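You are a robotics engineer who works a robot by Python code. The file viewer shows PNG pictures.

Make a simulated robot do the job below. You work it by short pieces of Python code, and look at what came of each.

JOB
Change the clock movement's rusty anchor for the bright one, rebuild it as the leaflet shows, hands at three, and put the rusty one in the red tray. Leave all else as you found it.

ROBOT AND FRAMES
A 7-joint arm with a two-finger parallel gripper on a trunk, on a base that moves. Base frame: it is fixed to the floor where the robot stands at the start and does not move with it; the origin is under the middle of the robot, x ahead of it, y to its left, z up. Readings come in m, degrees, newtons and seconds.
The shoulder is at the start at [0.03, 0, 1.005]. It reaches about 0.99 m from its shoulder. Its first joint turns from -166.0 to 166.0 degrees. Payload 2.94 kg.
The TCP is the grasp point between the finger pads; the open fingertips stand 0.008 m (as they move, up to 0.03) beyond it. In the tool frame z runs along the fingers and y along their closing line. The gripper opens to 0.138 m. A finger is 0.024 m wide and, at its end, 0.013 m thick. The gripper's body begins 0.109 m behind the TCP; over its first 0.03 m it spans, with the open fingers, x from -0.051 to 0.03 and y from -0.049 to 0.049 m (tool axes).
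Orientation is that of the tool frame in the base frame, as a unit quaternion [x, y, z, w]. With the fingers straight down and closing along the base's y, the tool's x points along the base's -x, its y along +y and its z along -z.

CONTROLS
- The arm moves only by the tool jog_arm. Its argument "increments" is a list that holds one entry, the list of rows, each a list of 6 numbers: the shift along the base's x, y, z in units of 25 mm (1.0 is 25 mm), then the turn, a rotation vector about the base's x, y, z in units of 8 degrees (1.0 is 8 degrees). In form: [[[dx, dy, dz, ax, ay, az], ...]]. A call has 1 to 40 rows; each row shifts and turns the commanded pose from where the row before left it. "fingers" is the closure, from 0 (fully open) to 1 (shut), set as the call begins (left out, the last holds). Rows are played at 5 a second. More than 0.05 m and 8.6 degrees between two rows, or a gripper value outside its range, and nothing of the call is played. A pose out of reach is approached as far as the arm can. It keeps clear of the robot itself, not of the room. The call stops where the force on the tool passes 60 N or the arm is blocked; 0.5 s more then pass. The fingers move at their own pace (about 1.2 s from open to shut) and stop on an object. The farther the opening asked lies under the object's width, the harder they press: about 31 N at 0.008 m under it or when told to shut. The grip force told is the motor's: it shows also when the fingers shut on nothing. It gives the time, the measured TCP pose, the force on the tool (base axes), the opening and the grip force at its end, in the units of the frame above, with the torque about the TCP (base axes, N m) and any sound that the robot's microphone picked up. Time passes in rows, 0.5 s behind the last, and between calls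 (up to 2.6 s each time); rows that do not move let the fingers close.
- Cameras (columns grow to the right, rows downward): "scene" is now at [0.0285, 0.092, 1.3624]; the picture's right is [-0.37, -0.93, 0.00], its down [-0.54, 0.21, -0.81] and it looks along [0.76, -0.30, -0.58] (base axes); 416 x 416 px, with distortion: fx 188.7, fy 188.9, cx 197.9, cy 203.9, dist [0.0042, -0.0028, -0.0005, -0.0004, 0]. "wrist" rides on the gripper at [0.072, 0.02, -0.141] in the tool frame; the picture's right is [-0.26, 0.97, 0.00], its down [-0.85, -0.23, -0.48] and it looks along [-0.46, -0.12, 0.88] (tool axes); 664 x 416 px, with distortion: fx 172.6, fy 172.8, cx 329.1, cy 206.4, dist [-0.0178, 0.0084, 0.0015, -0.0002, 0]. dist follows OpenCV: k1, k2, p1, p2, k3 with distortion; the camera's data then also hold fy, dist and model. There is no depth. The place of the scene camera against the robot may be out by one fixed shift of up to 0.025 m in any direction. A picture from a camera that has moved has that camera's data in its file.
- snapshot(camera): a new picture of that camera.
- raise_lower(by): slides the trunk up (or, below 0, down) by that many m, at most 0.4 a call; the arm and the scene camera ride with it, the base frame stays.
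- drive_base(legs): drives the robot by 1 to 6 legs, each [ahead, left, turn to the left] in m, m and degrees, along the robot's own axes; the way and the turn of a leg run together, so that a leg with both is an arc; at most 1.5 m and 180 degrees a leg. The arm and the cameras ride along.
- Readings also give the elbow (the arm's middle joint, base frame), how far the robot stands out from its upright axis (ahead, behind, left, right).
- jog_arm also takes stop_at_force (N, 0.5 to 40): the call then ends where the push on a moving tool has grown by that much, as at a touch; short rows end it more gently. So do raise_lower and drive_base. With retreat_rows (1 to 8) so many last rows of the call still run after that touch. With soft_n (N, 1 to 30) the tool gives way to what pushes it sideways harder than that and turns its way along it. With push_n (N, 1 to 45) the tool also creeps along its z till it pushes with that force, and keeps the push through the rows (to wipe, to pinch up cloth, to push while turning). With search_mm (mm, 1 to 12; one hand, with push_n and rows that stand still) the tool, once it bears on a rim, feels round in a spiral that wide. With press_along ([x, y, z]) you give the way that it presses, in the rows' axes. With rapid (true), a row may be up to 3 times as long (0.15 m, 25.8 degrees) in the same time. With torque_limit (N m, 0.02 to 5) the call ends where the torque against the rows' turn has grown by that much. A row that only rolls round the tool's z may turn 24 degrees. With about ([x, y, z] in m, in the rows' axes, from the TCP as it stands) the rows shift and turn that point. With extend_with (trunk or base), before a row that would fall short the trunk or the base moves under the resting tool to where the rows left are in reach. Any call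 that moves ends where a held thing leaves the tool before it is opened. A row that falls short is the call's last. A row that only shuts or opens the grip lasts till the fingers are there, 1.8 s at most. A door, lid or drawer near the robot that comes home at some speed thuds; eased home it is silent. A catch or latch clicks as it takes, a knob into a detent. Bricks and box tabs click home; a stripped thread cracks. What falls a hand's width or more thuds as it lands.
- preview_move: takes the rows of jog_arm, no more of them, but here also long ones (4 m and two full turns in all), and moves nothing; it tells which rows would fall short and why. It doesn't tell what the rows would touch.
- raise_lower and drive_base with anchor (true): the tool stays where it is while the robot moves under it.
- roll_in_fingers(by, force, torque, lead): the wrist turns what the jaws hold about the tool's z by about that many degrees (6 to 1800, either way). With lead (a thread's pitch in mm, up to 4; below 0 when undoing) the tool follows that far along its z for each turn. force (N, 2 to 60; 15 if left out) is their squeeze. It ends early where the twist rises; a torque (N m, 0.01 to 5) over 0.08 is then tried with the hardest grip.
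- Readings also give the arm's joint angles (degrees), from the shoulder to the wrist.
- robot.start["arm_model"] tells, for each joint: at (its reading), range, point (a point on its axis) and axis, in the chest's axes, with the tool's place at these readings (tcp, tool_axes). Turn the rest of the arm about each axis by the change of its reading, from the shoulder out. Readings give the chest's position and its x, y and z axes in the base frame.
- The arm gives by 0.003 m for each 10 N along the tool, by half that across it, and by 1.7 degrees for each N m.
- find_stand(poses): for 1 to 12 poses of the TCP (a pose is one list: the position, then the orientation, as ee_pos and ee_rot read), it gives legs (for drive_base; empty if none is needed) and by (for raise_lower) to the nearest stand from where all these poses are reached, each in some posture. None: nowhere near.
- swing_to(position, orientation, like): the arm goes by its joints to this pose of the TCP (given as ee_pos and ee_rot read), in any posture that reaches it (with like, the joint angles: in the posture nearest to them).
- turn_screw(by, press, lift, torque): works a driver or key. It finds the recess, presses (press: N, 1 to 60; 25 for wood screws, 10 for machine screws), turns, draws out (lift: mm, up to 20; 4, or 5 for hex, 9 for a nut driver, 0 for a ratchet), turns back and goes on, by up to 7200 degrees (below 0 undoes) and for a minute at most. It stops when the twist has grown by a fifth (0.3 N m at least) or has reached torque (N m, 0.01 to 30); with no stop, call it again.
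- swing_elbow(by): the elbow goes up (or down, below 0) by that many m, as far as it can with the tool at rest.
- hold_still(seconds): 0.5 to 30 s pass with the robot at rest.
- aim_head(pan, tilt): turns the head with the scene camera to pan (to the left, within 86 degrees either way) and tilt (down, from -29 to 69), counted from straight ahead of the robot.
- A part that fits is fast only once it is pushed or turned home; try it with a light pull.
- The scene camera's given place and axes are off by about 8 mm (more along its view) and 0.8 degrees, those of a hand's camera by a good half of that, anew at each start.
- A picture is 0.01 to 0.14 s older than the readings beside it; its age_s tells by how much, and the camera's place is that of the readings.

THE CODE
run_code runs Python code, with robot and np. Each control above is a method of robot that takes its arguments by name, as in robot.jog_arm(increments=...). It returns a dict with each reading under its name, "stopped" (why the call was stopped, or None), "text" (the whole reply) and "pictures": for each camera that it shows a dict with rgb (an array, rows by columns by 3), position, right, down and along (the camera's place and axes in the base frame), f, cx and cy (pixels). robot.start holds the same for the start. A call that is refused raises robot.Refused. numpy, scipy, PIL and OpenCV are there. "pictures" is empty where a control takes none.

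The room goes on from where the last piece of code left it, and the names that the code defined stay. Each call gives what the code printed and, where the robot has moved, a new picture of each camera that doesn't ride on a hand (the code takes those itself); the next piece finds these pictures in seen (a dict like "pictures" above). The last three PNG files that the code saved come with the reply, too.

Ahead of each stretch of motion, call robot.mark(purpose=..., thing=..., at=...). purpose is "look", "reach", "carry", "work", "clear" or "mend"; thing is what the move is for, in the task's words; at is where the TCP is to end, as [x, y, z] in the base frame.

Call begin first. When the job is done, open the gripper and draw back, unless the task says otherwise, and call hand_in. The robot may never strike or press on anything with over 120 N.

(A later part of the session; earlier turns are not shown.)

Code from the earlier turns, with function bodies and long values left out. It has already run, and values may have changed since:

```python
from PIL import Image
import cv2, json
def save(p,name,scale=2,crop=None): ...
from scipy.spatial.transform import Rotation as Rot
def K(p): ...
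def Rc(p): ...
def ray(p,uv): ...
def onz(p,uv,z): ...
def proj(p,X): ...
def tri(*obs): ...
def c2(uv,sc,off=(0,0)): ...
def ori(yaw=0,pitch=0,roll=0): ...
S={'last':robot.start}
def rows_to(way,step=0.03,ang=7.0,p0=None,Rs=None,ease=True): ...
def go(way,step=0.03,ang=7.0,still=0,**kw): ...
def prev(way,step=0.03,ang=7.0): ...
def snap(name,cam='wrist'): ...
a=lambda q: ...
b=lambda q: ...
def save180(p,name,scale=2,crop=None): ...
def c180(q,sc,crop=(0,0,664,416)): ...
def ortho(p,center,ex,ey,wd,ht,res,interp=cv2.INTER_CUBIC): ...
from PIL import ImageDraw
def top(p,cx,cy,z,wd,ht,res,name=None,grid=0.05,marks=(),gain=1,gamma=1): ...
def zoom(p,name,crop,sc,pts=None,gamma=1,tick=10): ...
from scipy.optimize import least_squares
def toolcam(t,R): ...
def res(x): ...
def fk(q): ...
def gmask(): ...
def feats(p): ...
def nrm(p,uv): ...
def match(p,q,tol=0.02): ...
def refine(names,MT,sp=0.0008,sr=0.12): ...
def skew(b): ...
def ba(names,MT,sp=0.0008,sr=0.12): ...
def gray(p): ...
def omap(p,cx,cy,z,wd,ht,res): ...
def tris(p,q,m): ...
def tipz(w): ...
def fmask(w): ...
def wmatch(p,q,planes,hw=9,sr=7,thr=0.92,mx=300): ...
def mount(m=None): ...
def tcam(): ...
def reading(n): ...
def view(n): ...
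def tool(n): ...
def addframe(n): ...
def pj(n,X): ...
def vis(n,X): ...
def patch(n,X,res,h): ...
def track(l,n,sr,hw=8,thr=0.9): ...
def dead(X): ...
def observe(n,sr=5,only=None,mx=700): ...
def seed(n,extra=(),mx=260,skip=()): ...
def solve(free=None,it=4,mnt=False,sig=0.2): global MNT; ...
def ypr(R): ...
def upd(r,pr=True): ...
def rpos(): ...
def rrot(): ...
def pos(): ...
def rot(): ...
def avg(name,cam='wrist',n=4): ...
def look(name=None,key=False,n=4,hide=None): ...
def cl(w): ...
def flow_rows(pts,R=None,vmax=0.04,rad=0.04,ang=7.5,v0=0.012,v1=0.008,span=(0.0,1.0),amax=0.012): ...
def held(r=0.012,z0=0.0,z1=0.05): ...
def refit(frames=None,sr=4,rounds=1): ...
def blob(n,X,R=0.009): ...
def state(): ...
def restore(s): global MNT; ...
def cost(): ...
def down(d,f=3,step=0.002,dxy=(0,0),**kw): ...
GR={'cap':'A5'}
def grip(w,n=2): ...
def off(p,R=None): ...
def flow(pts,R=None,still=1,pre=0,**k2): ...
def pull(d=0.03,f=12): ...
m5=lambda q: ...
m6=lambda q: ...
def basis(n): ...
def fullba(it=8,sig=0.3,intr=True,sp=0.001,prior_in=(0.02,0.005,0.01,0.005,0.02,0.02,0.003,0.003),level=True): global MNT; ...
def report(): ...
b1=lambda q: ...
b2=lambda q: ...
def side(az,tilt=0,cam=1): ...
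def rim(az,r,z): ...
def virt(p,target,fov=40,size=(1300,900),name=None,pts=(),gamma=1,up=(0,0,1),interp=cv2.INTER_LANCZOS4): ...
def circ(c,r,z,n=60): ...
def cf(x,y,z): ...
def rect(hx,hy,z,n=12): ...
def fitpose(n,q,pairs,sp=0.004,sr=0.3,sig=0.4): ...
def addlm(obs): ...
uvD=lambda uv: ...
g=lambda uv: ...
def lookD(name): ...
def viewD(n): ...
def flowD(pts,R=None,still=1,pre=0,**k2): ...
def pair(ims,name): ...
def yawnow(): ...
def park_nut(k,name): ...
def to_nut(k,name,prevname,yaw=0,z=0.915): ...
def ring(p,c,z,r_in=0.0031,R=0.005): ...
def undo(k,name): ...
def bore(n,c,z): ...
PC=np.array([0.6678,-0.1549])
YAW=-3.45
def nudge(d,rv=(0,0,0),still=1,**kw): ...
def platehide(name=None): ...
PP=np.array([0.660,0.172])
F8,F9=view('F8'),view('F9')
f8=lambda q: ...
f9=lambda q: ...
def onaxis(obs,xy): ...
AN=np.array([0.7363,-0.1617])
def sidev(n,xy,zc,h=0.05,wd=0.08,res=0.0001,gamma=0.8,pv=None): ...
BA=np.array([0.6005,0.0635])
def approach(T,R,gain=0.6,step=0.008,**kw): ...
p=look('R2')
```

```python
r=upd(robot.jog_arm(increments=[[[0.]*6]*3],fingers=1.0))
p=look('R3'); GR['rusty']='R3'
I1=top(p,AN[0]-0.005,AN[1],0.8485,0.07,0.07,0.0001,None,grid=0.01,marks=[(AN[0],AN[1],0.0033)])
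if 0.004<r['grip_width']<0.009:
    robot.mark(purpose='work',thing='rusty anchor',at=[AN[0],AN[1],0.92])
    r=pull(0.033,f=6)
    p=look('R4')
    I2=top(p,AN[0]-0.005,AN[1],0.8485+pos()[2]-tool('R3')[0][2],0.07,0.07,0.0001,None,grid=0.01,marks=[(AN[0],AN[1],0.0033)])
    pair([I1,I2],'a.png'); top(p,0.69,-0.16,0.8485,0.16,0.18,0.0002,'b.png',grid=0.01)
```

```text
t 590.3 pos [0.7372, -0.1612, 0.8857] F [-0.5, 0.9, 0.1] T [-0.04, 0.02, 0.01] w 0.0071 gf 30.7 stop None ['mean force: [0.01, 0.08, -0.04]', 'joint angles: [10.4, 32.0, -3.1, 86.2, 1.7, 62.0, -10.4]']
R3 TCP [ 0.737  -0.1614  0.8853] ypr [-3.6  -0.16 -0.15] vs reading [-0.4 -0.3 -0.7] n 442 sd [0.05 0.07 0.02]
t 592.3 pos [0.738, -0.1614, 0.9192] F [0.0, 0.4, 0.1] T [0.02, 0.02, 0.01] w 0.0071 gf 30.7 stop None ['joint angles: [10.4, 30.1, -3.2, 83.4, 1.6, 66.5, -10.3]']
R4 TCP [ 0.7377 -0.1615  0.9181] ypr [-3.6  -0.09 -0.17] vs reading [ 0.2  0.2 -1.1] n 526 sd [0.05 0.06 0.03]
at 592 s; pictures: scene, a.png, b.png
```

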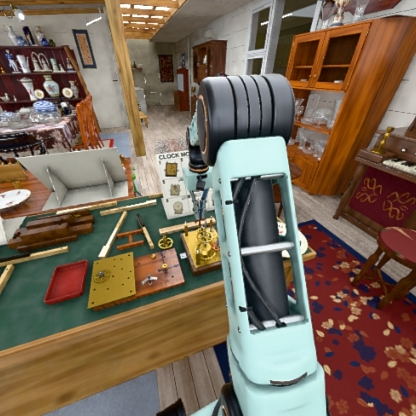

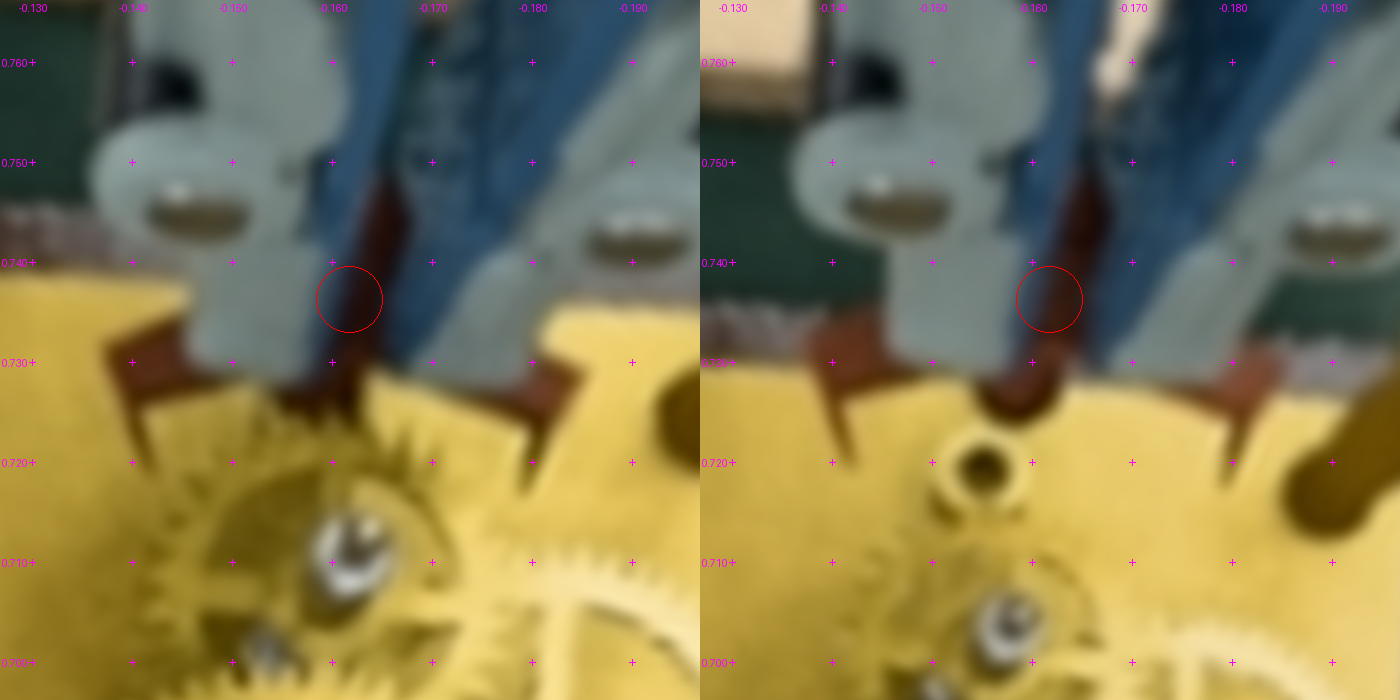

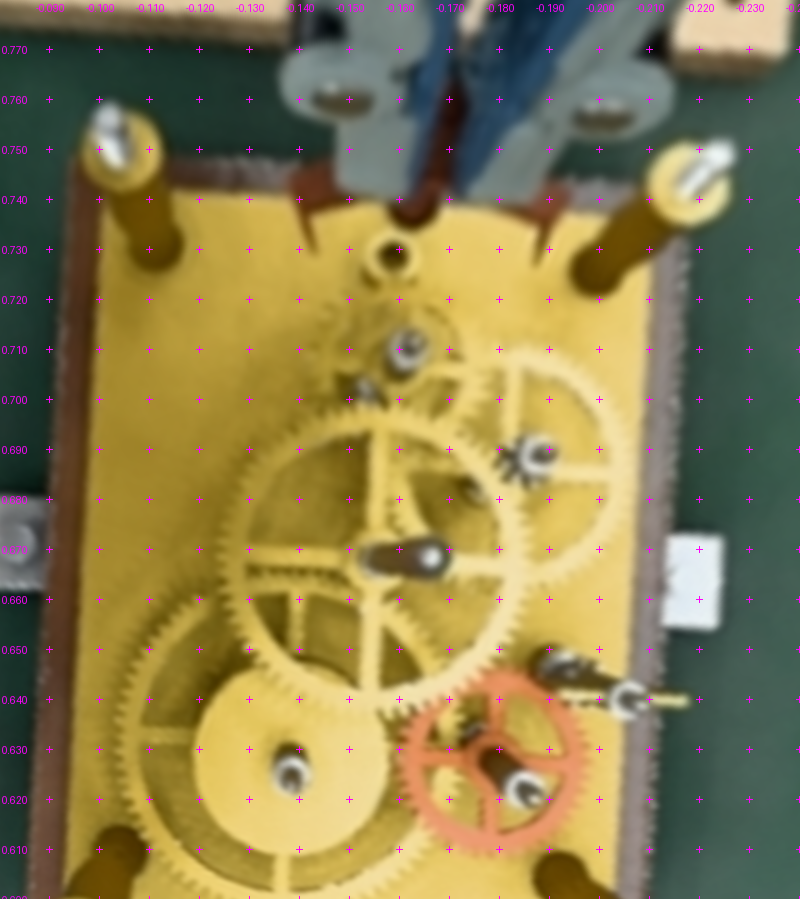

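```python
BUSH=blob('R4',[0.7363,-0.1617,0.8205]); print('bush',BUSH)
F9=view('F9'); F7=view('F7')
for a_,b_ in [((369,585),(262,584)),((534,548),(496,537)),((519,384),(483,335))]: print(tri((F9,c180(a_,2)),(F7,c180(b_,2))))
Rt=ori(12,55); tipT=np.array([0.738,0.318,0.778]); TT=tipT-0.075*Rt[:,2]; print(TT)
p0=pos(); pts=[[p0[0]+0.003,p0[1],0.995],[0.69,0.22,0.97],[TT[0],TT[1],0.89],[TT[0],TT[1],TT[2]+0.012]]
rows=flow_rows(pts,Rt,rad=0.05,span=(0.3,0.85),v0=0.012,v1=0.006); print(len(rows),robot.preview_move(increments=[rows])['text'])
top(F9,0.715,0.315,0.796,0.2,0.2,0.00025,'b.png',grid=0.02)
```

```text
bush [ 0.747  -0.1662  0.8205]
(array([0.6547, 0.3653, 0.7964]), [0.1, 0.1])
(array([0.6508, 0.276 , 0.7687]), [0.1, 0.1])
(array([0.7719, 0.2605, 0.7968]), [0.3, 0.3])
[0.6779 0.3052 0.821 ]
19 every row is in reach
at 592 s; pictures: scene, b.png
```

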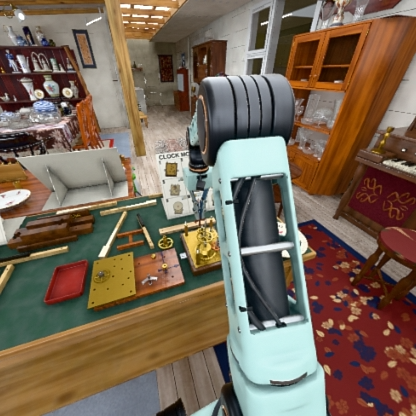

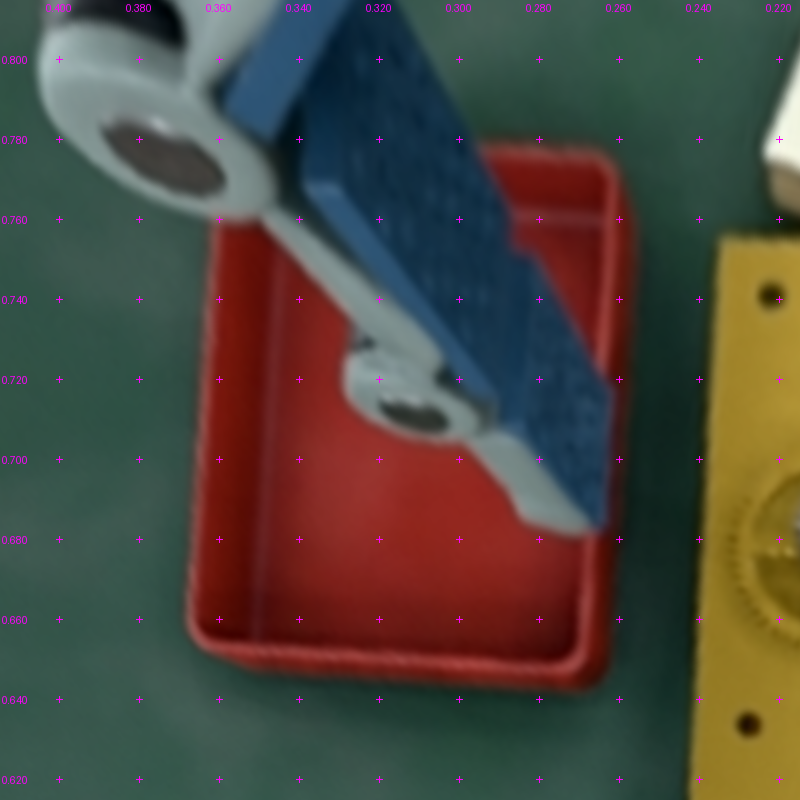

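```python
robot.mark(purpose='carry',thing='rusty anchor',at=list(TT))
r=flow(pts,Rt,rad=0.05,span=(0.3,0.85),v0=0.012,v1=0.006,still=0)
r=down(0.018,f=2.0)
p=avg('T1'); save180(p,'a.png',2); zoom(p,'b.png',(270,120,390,240),8)
```

```text
t 596.6 pos [0.6799, 0.305, 0.8334] F [-0.4, 0.2, -0.1] T [0.04, 0.04, 0.03] w 0.0071 gf 30.9 stop None ['joint angles: [-52.2, 31.7, -2.9, 124.2, -126.1, 36.9, 157.7]']
t 598.3 pos [0.6788, 0.3053, 0.8254] F [0.1, 0.1, -0.9] T [0.0, 0.02, -0.01] w 0.0071 gf 30.4 stop stopped in row 6: the force on the tool changed by as much as was asked; the commanded pose now lies on the row's line, as far along as the tool got ['joint angles: [-51.8, 32.7, -2.4, 124.1, -127.0, 37.6, 158.7]', "stopped in row 6: the force on the tool changed by as much as was asked; the commanded pose now lies on the row's line, as far along as the tool got"]
at 598 s; pictures: scene, a.png, b.png
```

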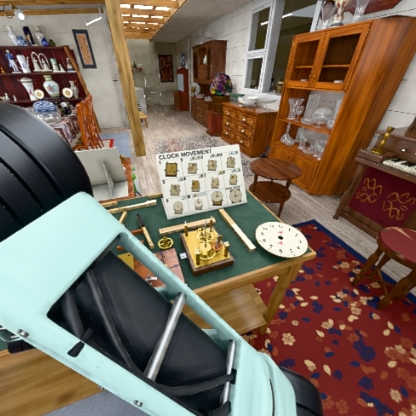

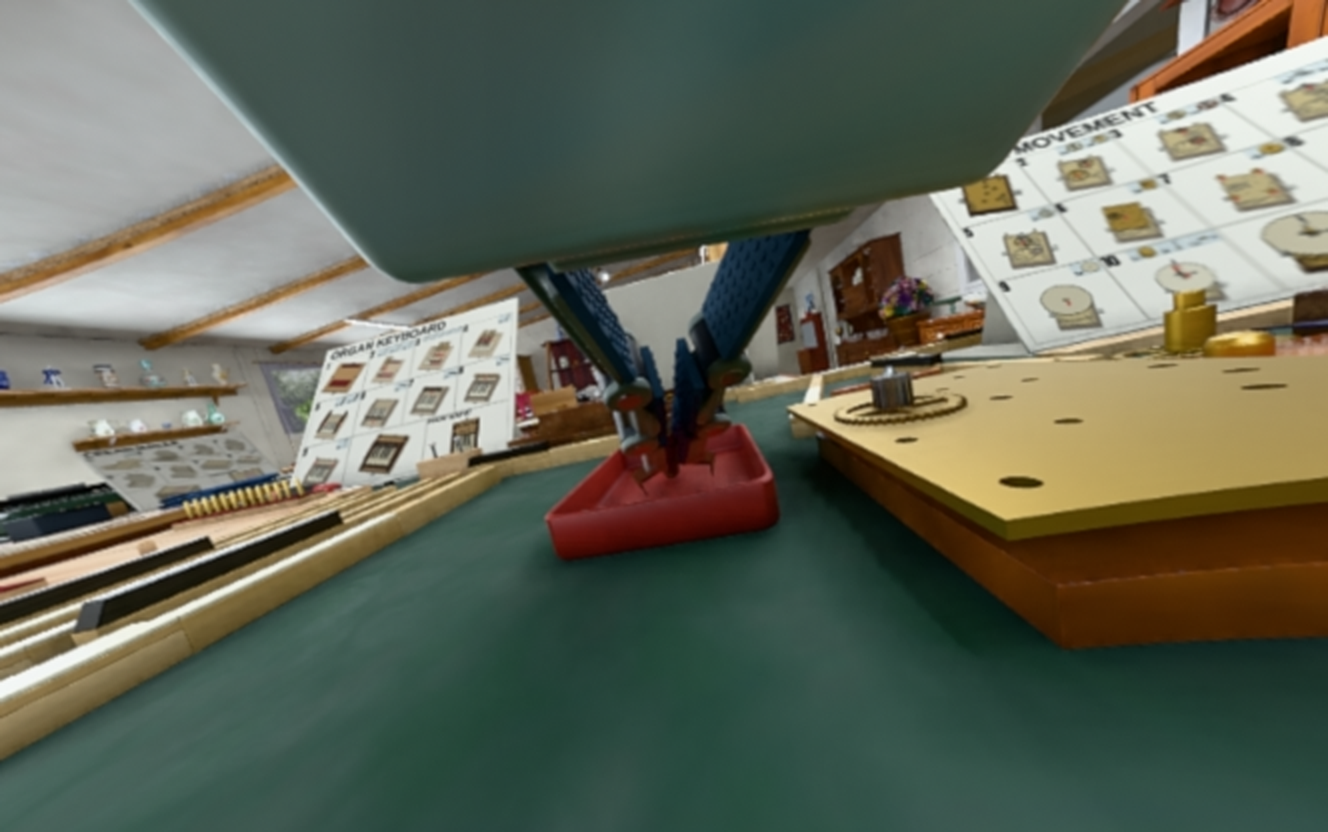

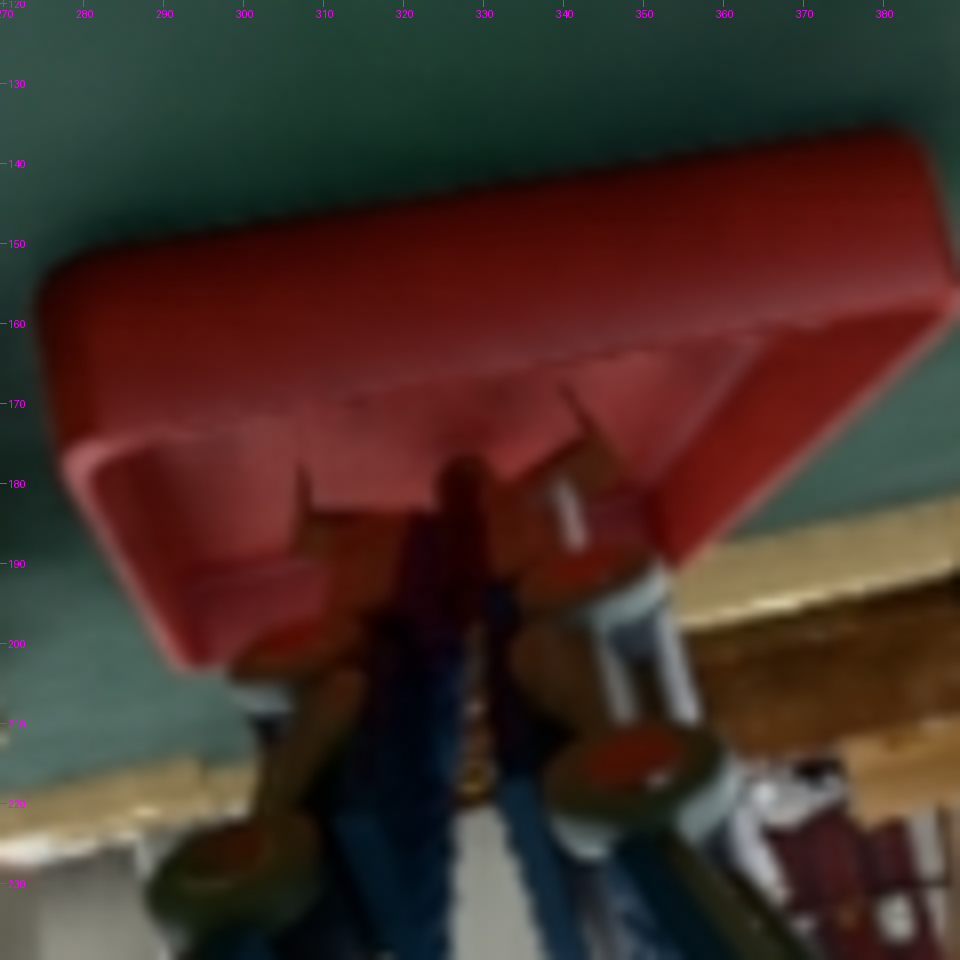

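```python
robot.mark(purpose='clear',thing='rusty anchor',at=list(pos()-0.04*Rt[:,2]+[0,0,0.02]))
p0=pos()
r=flowD([p0-0.04*Rt[:,2]+[0,0,0.02]],None,pre=3,v0=0.006,v1=0.02,still=0,fingers=cl(0.022))
p=avg('T2'); zoom(p,'c.png',(270,100,390,220),6)
robot.mark(purpose='reach',thing='bright anchor',at=[BA[0],BA[1],0.855])
p0=pos(); pts=[[0.635,0.28,0.94],[BA[0],BA[1]+0.003,0.955],[BA[0]+0.0007,BA[1],0.885]]
rows=flow_rows(pts,ori(YAW),rad=0.05,span=(0.05,0.75),v0=0.02,v1=0.006); t_=robot.preview_move(increments=[rows])['text']; print(len(rows),t_)
if 'every row' in t_:
    r=flowD(pts,ori(YAW),rad=0.05,span=(0.05,0.75),v0=0.02,v1=0.006,still=1)
    p=look('Q1',key=True)
    save180(p,'a.png',2); top(p,BA[0]-0.005,BA[1],0.8175,0.08,0.08,0.0001,'b.png',grid=0.01,marks=[(BA[0],BA[1],0.0035)])
```

```text
t 600.4 pos [0.6469, 0.2994, 0.8697] F [-0.1, -0.1, 0.0] T [-0.03, 0.03, -0.02] w 0.0219 gf 0.1 stop None ['joint angles: [-54.7, 23.8, -1.8, 129.0, -118.6, 37.0, 151.5]']
11 every row is in reach
t 603.0 pos [0.6011, 0.0615, 0.8841] F [0.7, 0.5, 0.8] T [0.05, 0.0, -0.01] w 0.0219 gf 0.1 stop None ['joint angles: [-14.2, 12.7, 0.6, 116.1, -0.3, 51.0, 18.1]']
Q1 TCP [0.6013 0.0619 0.8845] ypr [-3.29  0.2  -0.05] vs reading [0.2 0.1 0.4] n 403 sd [0.09 0.13 0.08]
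at 603 s; pictures: scene, c.png, a.png, b.png
```

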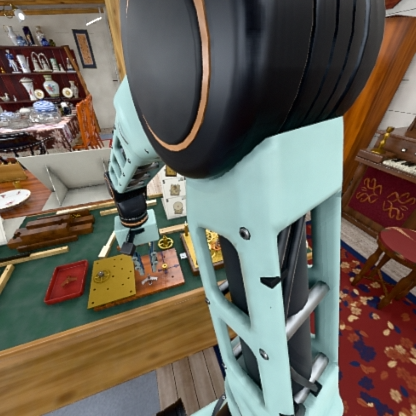

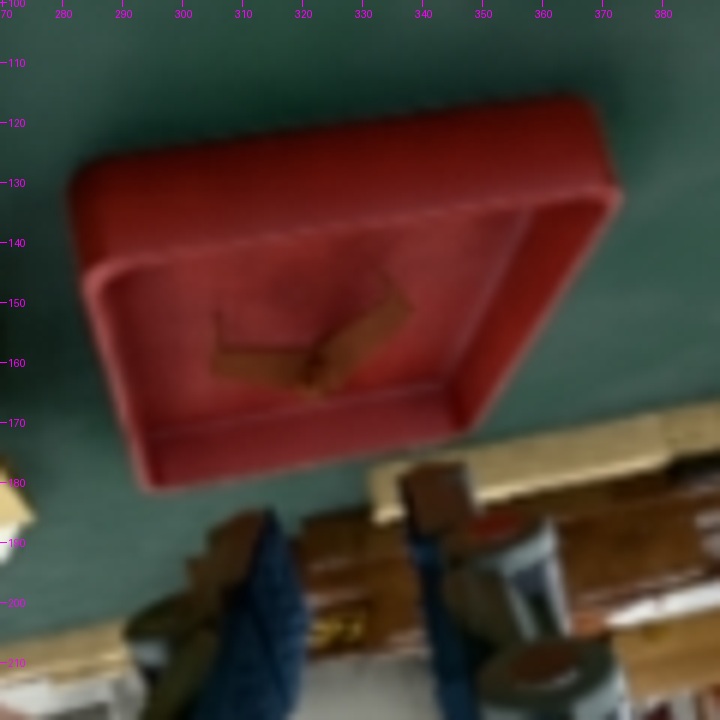

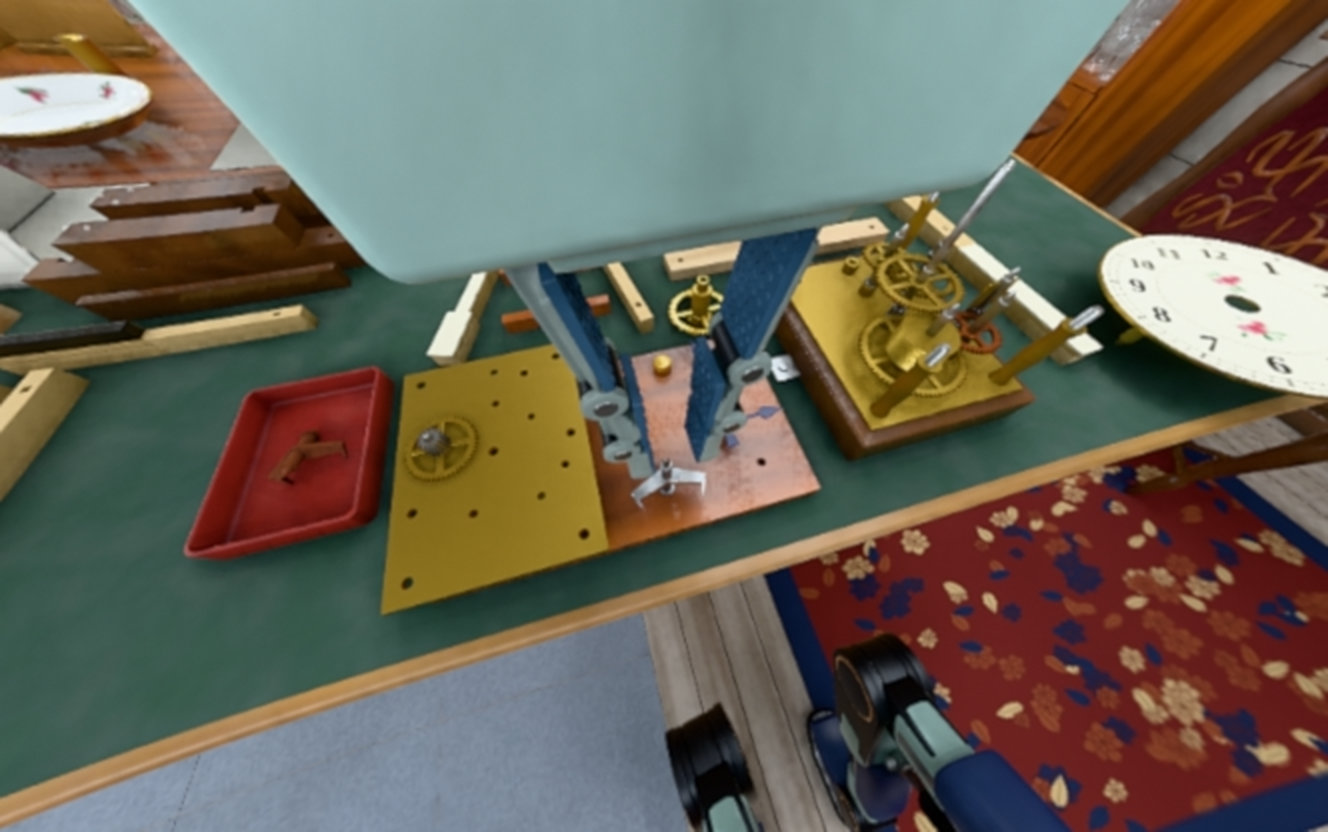

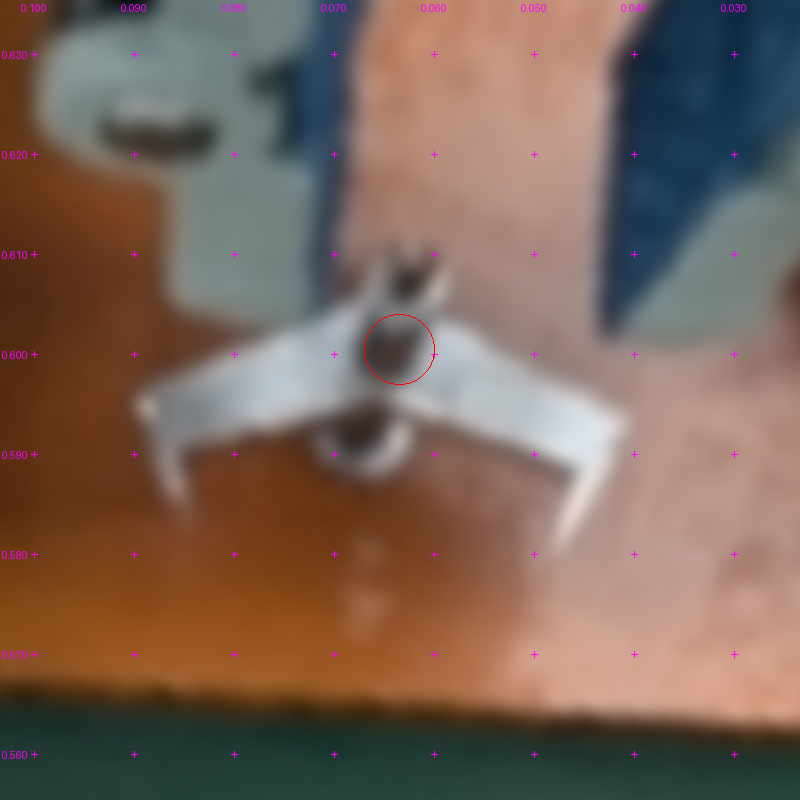

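```python
BA=np.array([0.6003,0.0647])
r=approach([0.601,0.0648,0.8550],ori(YAW),gain=0.8)
p=look('Q2')
I1=top(p,BA[0]-0.005,BA[1],0.8175,0.07,0.07,0.0001,None,grid=0.01,marks=[(BA[0],BA[1],0.0033)])
if abs(pos()[1]-0.0647)<0.0009:
    r=upd(robot.jog_arm(increments=[[[0.]*6]*3],fingers=1.0))
    p=look('Q3')
I2=top(p,BA[0]-0.005,BA[1],0.8175,0.07,0.07,0.0001,None,grid=0.01,marks=[(BA[0],BA[1],0.0033)]); pair([I1,I2],'a.png')
```

```text
t 604.5 pos [0.6018, 0.064, 0.8541] F [1.1, -1.0, -0.3] T [-0.01, 0.03, 0.05] w 0.0219 gf 0.0 stop None ['joint angles: [-14.5, 15.4, 0.7, 118.0, -0.4, 46.3, 18.7]']
Q2 TCP [0.6014 0.0647 0.8549] ypr [-3.28  0.31 -0.07] vs reading [ 0.9  0.1 -0.6] n 401 sd [0.08 0.1  0.07]
t 605.6 pos [0.6018, 0.0639, 0.854] F [-0.6, 0.1, -0.5] T [0.04, 0.01, 0.03] w 0.0072 gf 30.6 stop None ['mean force: [-0.01, 0.28, -0.07]', 'joint angles: [-14.2, 15.7, 0.8, 117.6, 0.0, 46.8, 18.2]']
Q3 TCP [0.6008 0.0645 0.855 ] ypr [-3.28 -0.14  0.12] vs reading [-0.6 -0.1  0. ] n 407 sd [0.07 0.09 0.06]
at 606 s; pictures: scene, a.png
```

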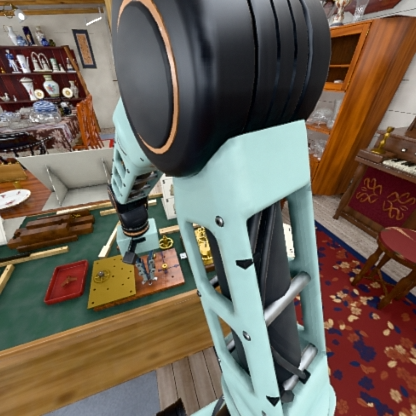

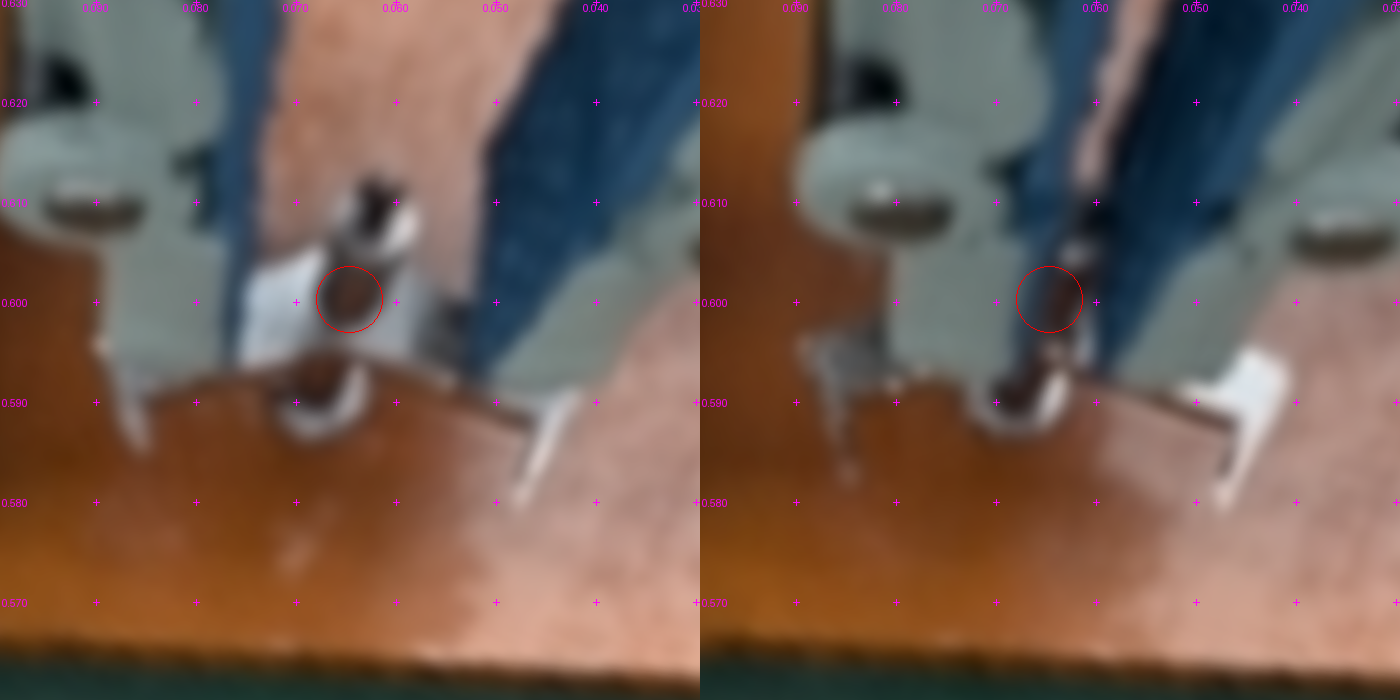

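```python
p0=pos(); tR,RR=tool('R3')
robot.mark(purpose='carry',thing='bright anchor',at=list(tR))
r=pull(0.018,f=6)
S['est']=(p0+[0,0,0.018],rrot())
r=flow([[p0[0],p0[1],0.96],[0.725,-0.04,0.995],[tR[0]+0.0005,tR[1],0.99],[tR[0],tR[1],0.915]],RR,rad=0.04,v0=0.012,v1=0.005,amax=0.008,vmax=0.035,still=1)
p=look('Q4')
dz=pos()[2]-tR[2]
R4=view('R4'); dz4=tool('R4')[0][2]-tR[2]
I1=top(R4,AN[0]-0.005,AN[1],0.8485+dz4,0.07,0.07,0.0001,None,grid=0.01); I2=top(p,AN[0]-0.005,AN[1],0.8485+dz,0.07,0.07,0.0001,None,grid=0.01); pair([I1,I2],'a.png')
I1=top(R4,AN[0],AN[1],0.8205,0.04,0.04,0.00006,None,grid=0.005); I2=top(p,AN[0],AN[1],0.8205,0.04,0.04,0.00006,None,grid=0.005); pair([I1,I2],'b.png')
```

```text
t 607.0 pos [0.6011, 0.0658, 0.8729] F [-0.5, -0.7, 0.1] T [-0.02, -0.01, 0.01] w 0.0072 gf 30.2 stop None ['joint angles: [-14.3, 14.0, 0.9, 116.6, -0.1, 49.6, 18.4]']
t 610.5 pos [0.7386, -0.1616, 0.9146] F [-0.8, 0.5, -0.2] T [0.03, 0.0, -0.03] w 0.0072 gf 30.8 stop None ['joint angles: [8.1, 30.4, -6.5, 83.8, 3.3, 66.0, -11.3]']
Q4 TCP [ 0.7378 -0.1615  0.9165] ypr [-3.75 -0.02 -0.33] vs reading [ 0.3 -0.   1.5] n 530 sd [0.04 0.06 0.03]
at 611 s; pictures: scene, a.png, b.png
```

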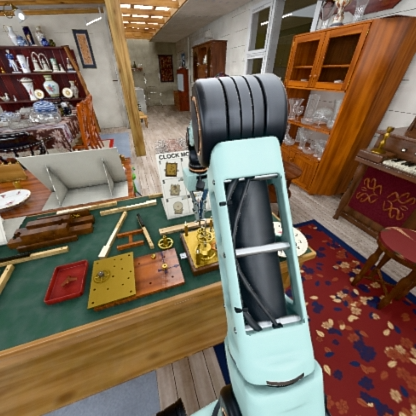

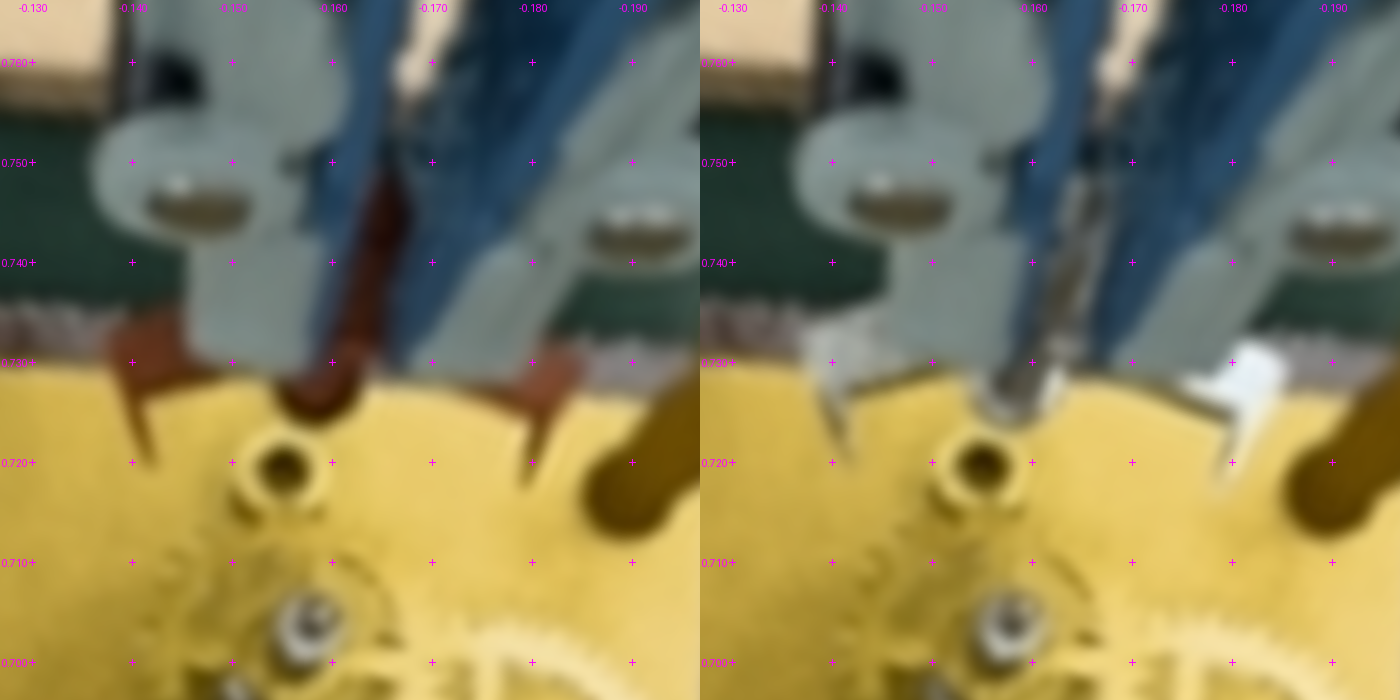

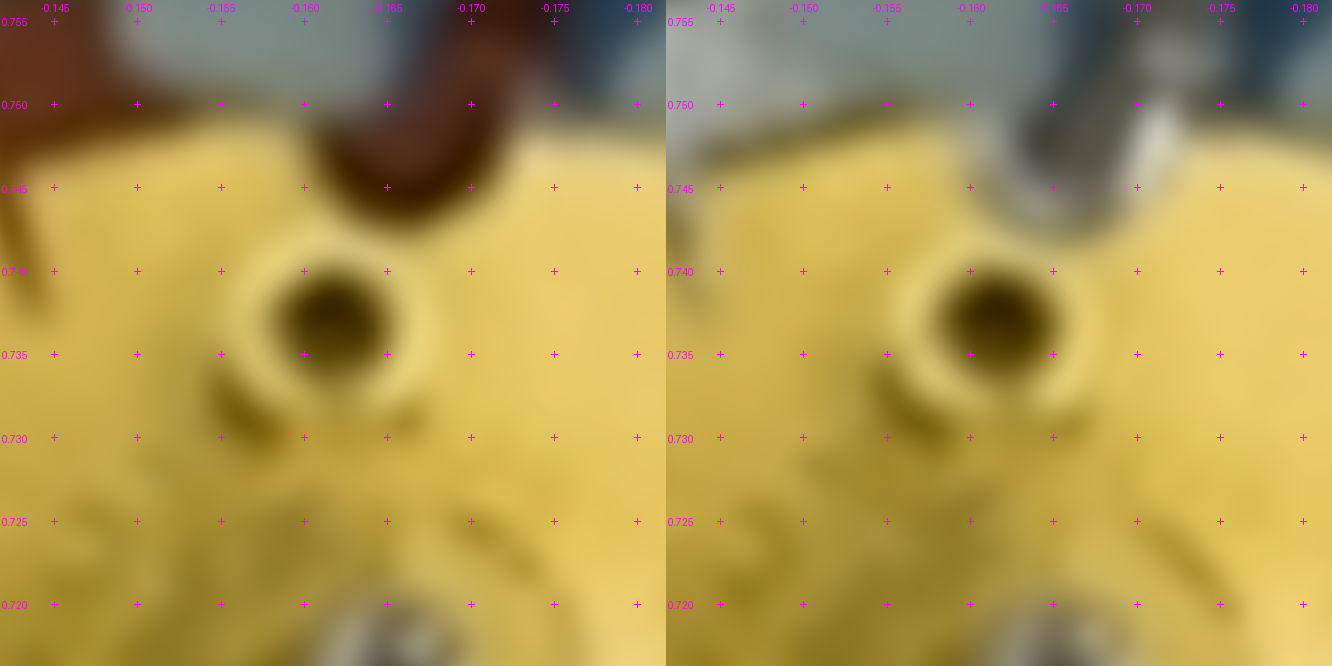

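```python
robot.mark(purpose='work',thing='bright anchor',at=list(tR))
rows=[[-0.016,0.004,-0.16,0,0,0]]+[[0,0,-0.16,0,0,0]]*3+[[0,0,-0.08,0,0,0]]*6+[[0,0,-0.05,0,0,0]]*6
r=upd(robot.jog_arm(increments=[rows],stop_at_force=4))
p=look('Q5'); print('vs rusty seat',(pos()-tR)*1e3)
I1=top(view('R3'),AN[0]-0.01,AN[1],0.8485,0.07,0.07,0.0001,None,grid=0.01); I2=top(p,AN[0]-0.01,AN[1],0.8485,0.07,0.07,0.0001,None,grid=0.01); pair([I1,I2],'a.png')
```

```text
t 614.1 pos [0.7374, -0.1609, 0.8854] F [-0.1, -0.6, -0.2] T [0.0, 0.0, -0.02] w 0.0072 gf 31.3 stop stopped in row 15: the force on the tool changed by as much as was asked; the commanded pose now lies on the row's line, as far along as the tool got ['joint angles: [8.1, 32.0, -6.3, 86.4, 3.4, 61.7, -11.4]', "stopped in row 15: the force on the tool changed by as much as was asked; the commanded pose now lies on the row's line, as far along as the tool got"]
Q5 TCP [ 0.7371 -0.1611  0.885 ] ypr [-3.75  0.   -0.35] vs reading [-0.3  0.2 -0.8] n 444 sd [0.05 0.07 0.02]
vs rusty seat [ 0.1004  0.3235 -0.2956]
at 614 s; pictures: scene, a.png
```

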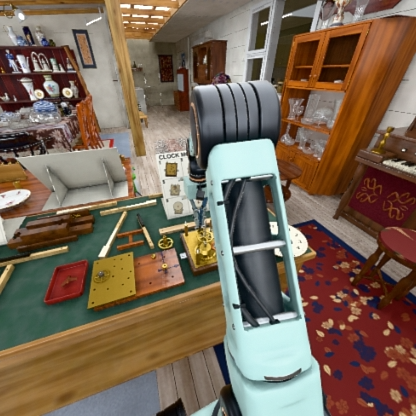

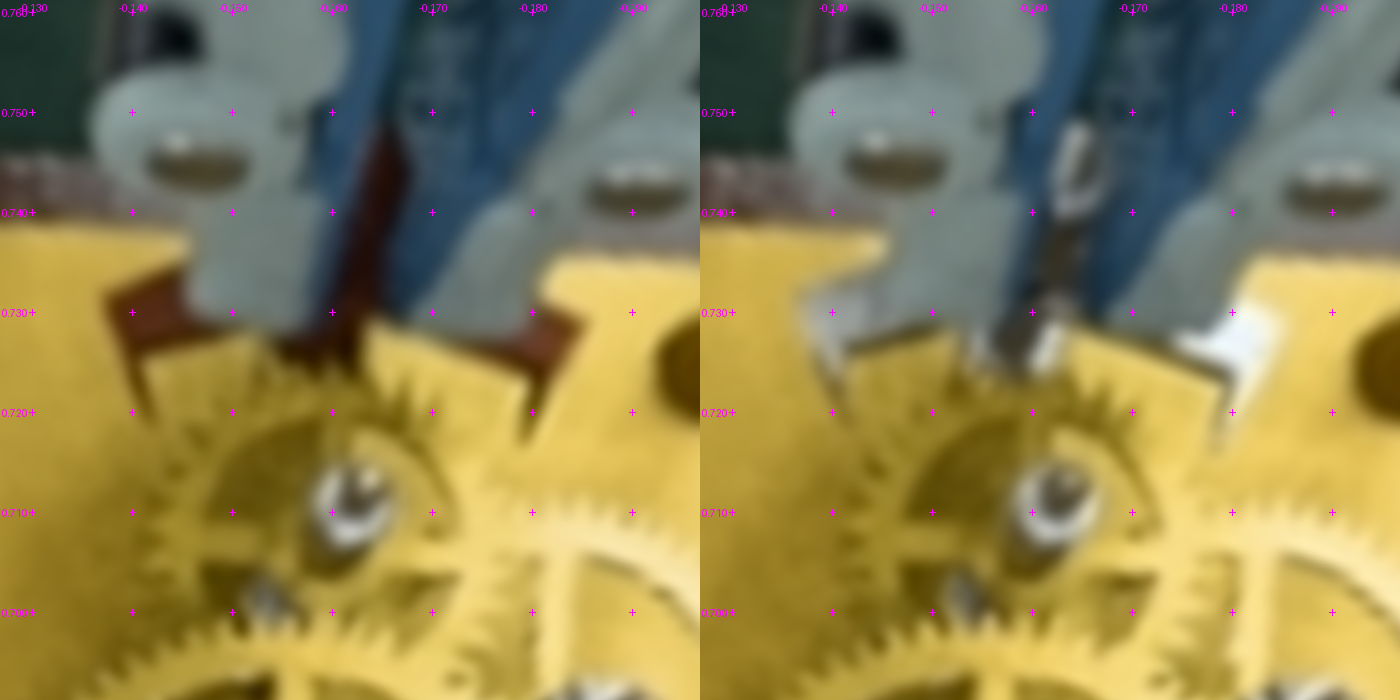

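```python
p0=pos()
robot.mark(purpose='clear',thing='bright anchor',at=[p0[0],p0[1],0.916])
r=flow([[p0[0],p0[1],0.916]],None,pre=2,still=0,v0=0.005,v1=0.014,amax=0.006,fingers=cl(0.022))
p=look('Q6',key=True)
HOLES={'anchor':(0.7363,-0.1617),'escape':(0.7067,-0.1597),'third':(0.6868,-0.1837),'barrel':(0.628,-0.138),'warn':(0.6253,-0.181),'fly':(0.642,-0.200)}
mk=[(x,y,0.0026) for x,y in HOLES.values()]
I1=top(view('R1'),0.685,-0.168,0.8725,0.09,0.14,0.00013,None,grid=0.01,marks=mk); I2=top(p,0.685,-0.168,0.8725,0.09,0.14,0.00013,None,grid=0.01,marks=mk); pair([I1,I2],'a.png')
```

```text
t 616.0 pos [0.7378, -0.1608, 0.9148] F [0.1, 1.1, -0.7] T [0.0, 0.01, 0.01] w 0.022 gf 0.0 stop None ['joint angles: [8.1, 30.2, -6.4, 84.1, 3.2, 65.8, -11.2]']
Q6 TCP [ 0.7369 -0.1609  0.916 ] ypr [-3.76  0.08 -0.36] vs reading [-0.3 -0.1  1. ] n 525 sd [0.04 0.06 0.03]
at 616 s; pictures: scene, a.png
```

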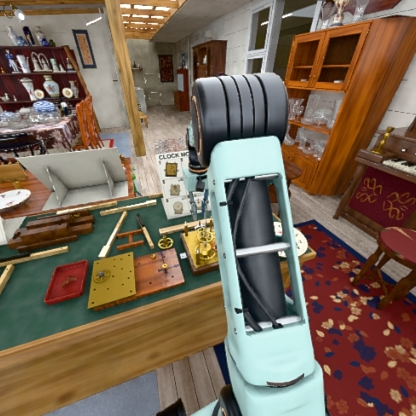

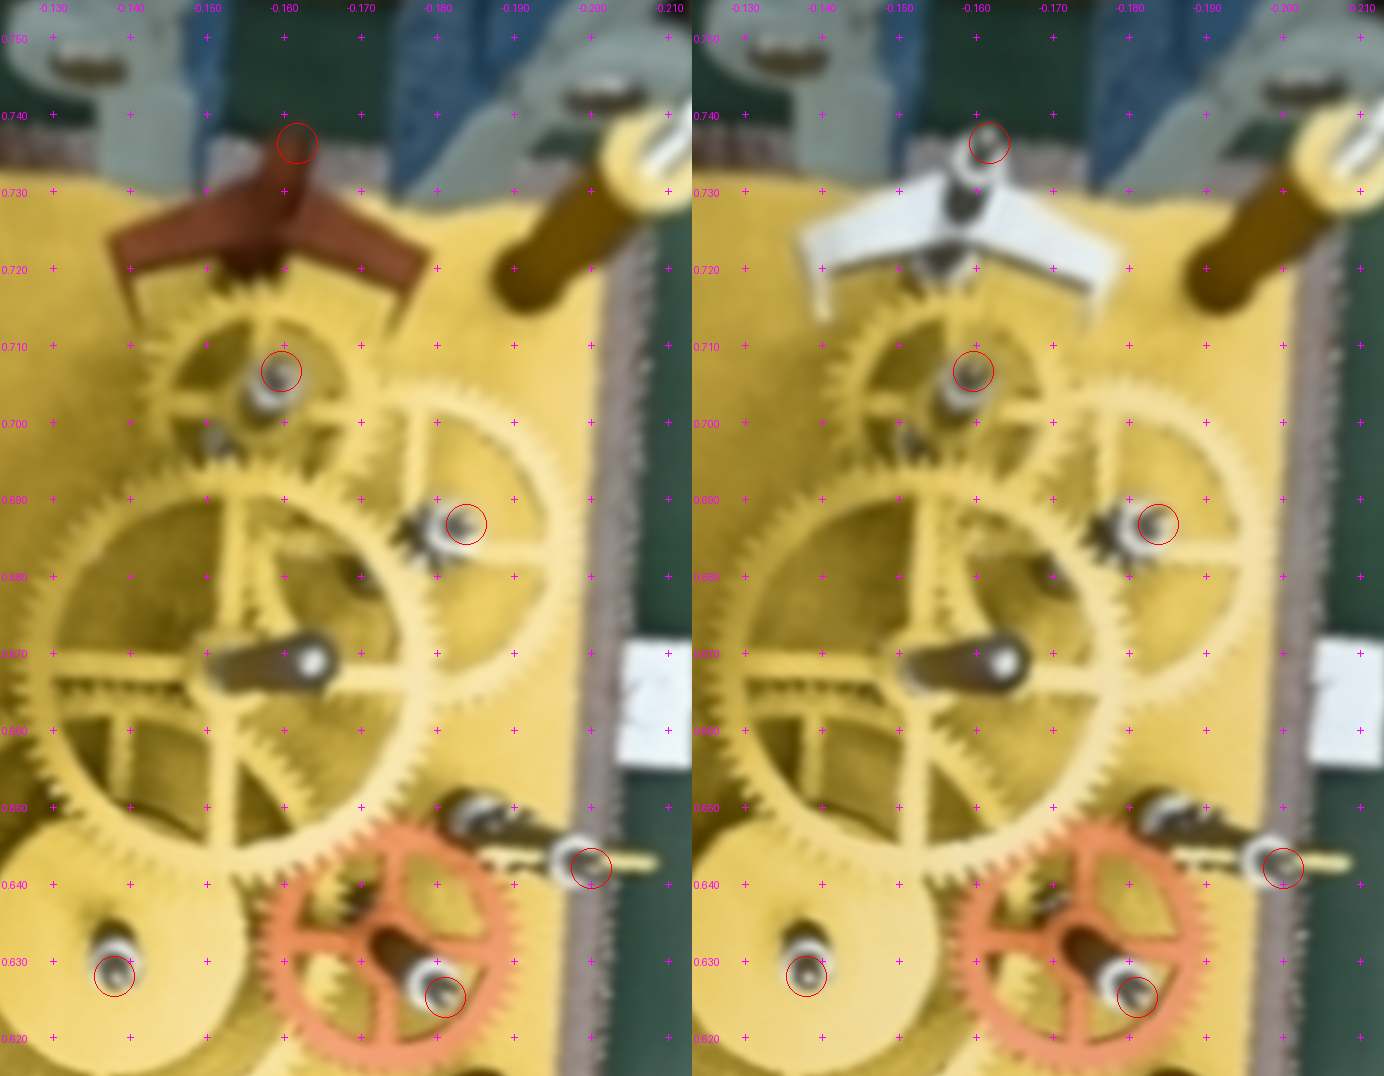

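```python
t8,R8=tool('F8'); p0=pos()
robot.mark(purpose='reach',thing='front plate',at=list(t8))
r=flow([[p0[0]+0.002,p0[1],0.985]],None,v0=0.014,v1=0.03,still=0)
S['est']=(rpos()+off(rpos()),rrot())
r=flow([[0.70,0.05,0.99],[t8[0],t8[1],0.95],[t8[0],t8[1],0.84]],R8,rad=0.06,v0=0.03,v1=0.006,still=1,fingers=0.0)
p=look('F10')
def plate_fit(n,z,guess):
    """rigid fit of the plate's holes; guess=(x,y,yaw)"""
    x,y,a=guess; c,s=np.cos(np.radians(a)),np.sin(np.radians(a)); A=[];B=[]
    for h in PH:
        X=np.array([x+c*h[0]-s*h[1],y+s*h[0]+c*h[1],z])
        if not vis(n,X[None])[0]: continue
        Y=blob(n,X,R=0.0085)
        if np.linalg.norm(Y-X)<0.004: A.append(h); B.append(Y[:2])
    A=np.array(A);B=np.array(B)
    def res(v):
        c,s=np.cos(v[2]),np.sin(v[2]); return ((v[:2]+(1+v[3])*A@np.array([[c,s],[-s,c]]))-B).ravel()
    o=least_squares(lambda v:np.r_[res(v),v[3]*1.0],[x,y,np.radians(a),0],loss='cauchy',f_scale=0.0002); print(n,'plate',o.x[:2],round(np.degrees(o.x[2]),2),'n',len(A),'rms mm',round(np.sqrt((res(o.x)**2).mean())*1e3,2)); return o.x,A,B
# hole pattern from the view at the bench
P9=[(0.7338,0.2207),(0.7283,0.1655),(0.7283,0.1162),(0.720,0.143),(0.6982,0.1672),(0.6785,0.143),(0.659,0.1723),(0.656,0.118),(0.6335,0.1263),(0.6316,0.2262),(0.6188,0.1885),(0.5895,0.2283),(0.584,0.124)]
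B9=np.array([blob('F9',[x,y,0.8065],R=0.0085)[:2] for x,y in P9]); cs_=B9[[0,2,11,12]]; c9=cs_.mean(0); a9=np.arctan2(*(cs_[0]+cs_[1]-cs_[2]-cs_[3])[::-1]); print(c9,np.degrees(a9))
PH=(B9-c9)@np.array([[np.cos(a9),-np.sin(a9)],[np.sin(a9),np.cos(a9)]]); print(PH*1e3)
for n in ['F8','F9','F10']: plate_fit(n,0.8065+(0.0015 if n=='F8' else 0),(c9[0],c9[1],np.degrees(a9)))
for n in ['F5','F6']: plate_fit(n,0.871+tool(n)[0][2]-0.8747,(tool(n)[0][0],tool(n)[0][1],YAW)); print(tool(n)[0])
top(p,PP[0],PP[1],0.8065,0.2,0.2,0.00025,'c.png',grid=0.02)
```

```text
t 617.0 pos [0.739, -0.1615, 0.9839] F [0.4, 0.1, -0.7] T [-0.01, -0.02, -0.02] w 0.022 gf 0.0 stop None ['joint angles: [8.1, 27.6, -6.5, 76.5, 2.8, 75.9, -10.9]']
t 619.9 pos [0.66, 0.171, 0.8414] F [-0.7, -0.1, 0.4] T [0.04, 0.0, -0.02] w 0.1375 gf 0.1 stop None ['joint angles: [-22.8, 29.4, 3.0, 98.8, -1.4, 52.4, 29.3]']
F10 TCP [0.659  0.1722 0.8409] ypr [-3.09 -0.66  0.01] vs reading [ 0.1  0.9 -0.5] n 300 sd [0.08 0.1  0.07]
[0.659  0.1725] -3.0806127525959597
[[ 72.3028  52.3941]
 [ 69.6652  -3.1505]
 [ 72.2776 -52.3941]
 [ 62.4267 -26.1356]
 [ 39.402   -2.9611]
 [ 21.0815 -28.2808]
 [ -0.0623   0.0008]
 [  0.0571 -54.4675]
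 [-23.0378 -47.2976]
 [-30.1617  52.3161]
 [-40.9503  13.9179]
 [-72.3144  52.2643]
 [-72.2659 -52.2643]]
Traceback (most recent call last):
  File "code92", line 24, in <module>
    for n in ['F8','F9','F10']: plate_fit(n,0.8065+(0.0015 if n=='F8' else 0),(c9[0],c9[1],np.degrees(a9)))
                                ~~~~~~~~~^^^^^^^^^^^^^^^^^^^^^^^^^^^^^^^^^^^^^^^^^^^^^^^^^^^^^^^^^^^^^^^^^^
  File "code92", line 19, in plate_fit
    o=least_squares(lambda v:np.r_[res(v),v[3]*1.0],[x,y,np.radians(a),0],loss='cauchy',f_scale=0.0002); print(n,'plate',o.x[:2],round(np.degrees(o.x[2]),2),'n',len(A),'rms mm',round(np.sqrt((res(o.x)**2).mean())*1e3,2)); return o.x,A,B
  File "code92", line 19, in <lambda>
    o=least_squares(lambda v:np.r_[res(v),v[3]*1.0],[x,y,np.radians(a),0],loss='cauchy',f_scale=0.0002); print(n,'plate',o.x[:2],round(np.degrees(o.x[2]),2),'n',len(A),'rms mm',round(np.sqrt((res(o.x)**2).mean())*1e3,2)); return o.x,A,B
                                   ~~~^^^
  File "code92", line 18, in res
    c,s=np.cos(v[2]),np.sin(v[2]); return ((v[:2]+(1+v[3])*A@np.array([[c,s],[-s,c]]))-B).ravel()
                                                  ~~~~~~~~~~^~~~~~~~~~~~~~~~~~~~~~~~~
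ValueError: matmul: Input operand 1 has a mismatch in its core dimension 0, with gufunc signature (n?,k),(k,m?)->(n?,m?) (size 2 is different from 0)
at 620 s; pictures: scene
```

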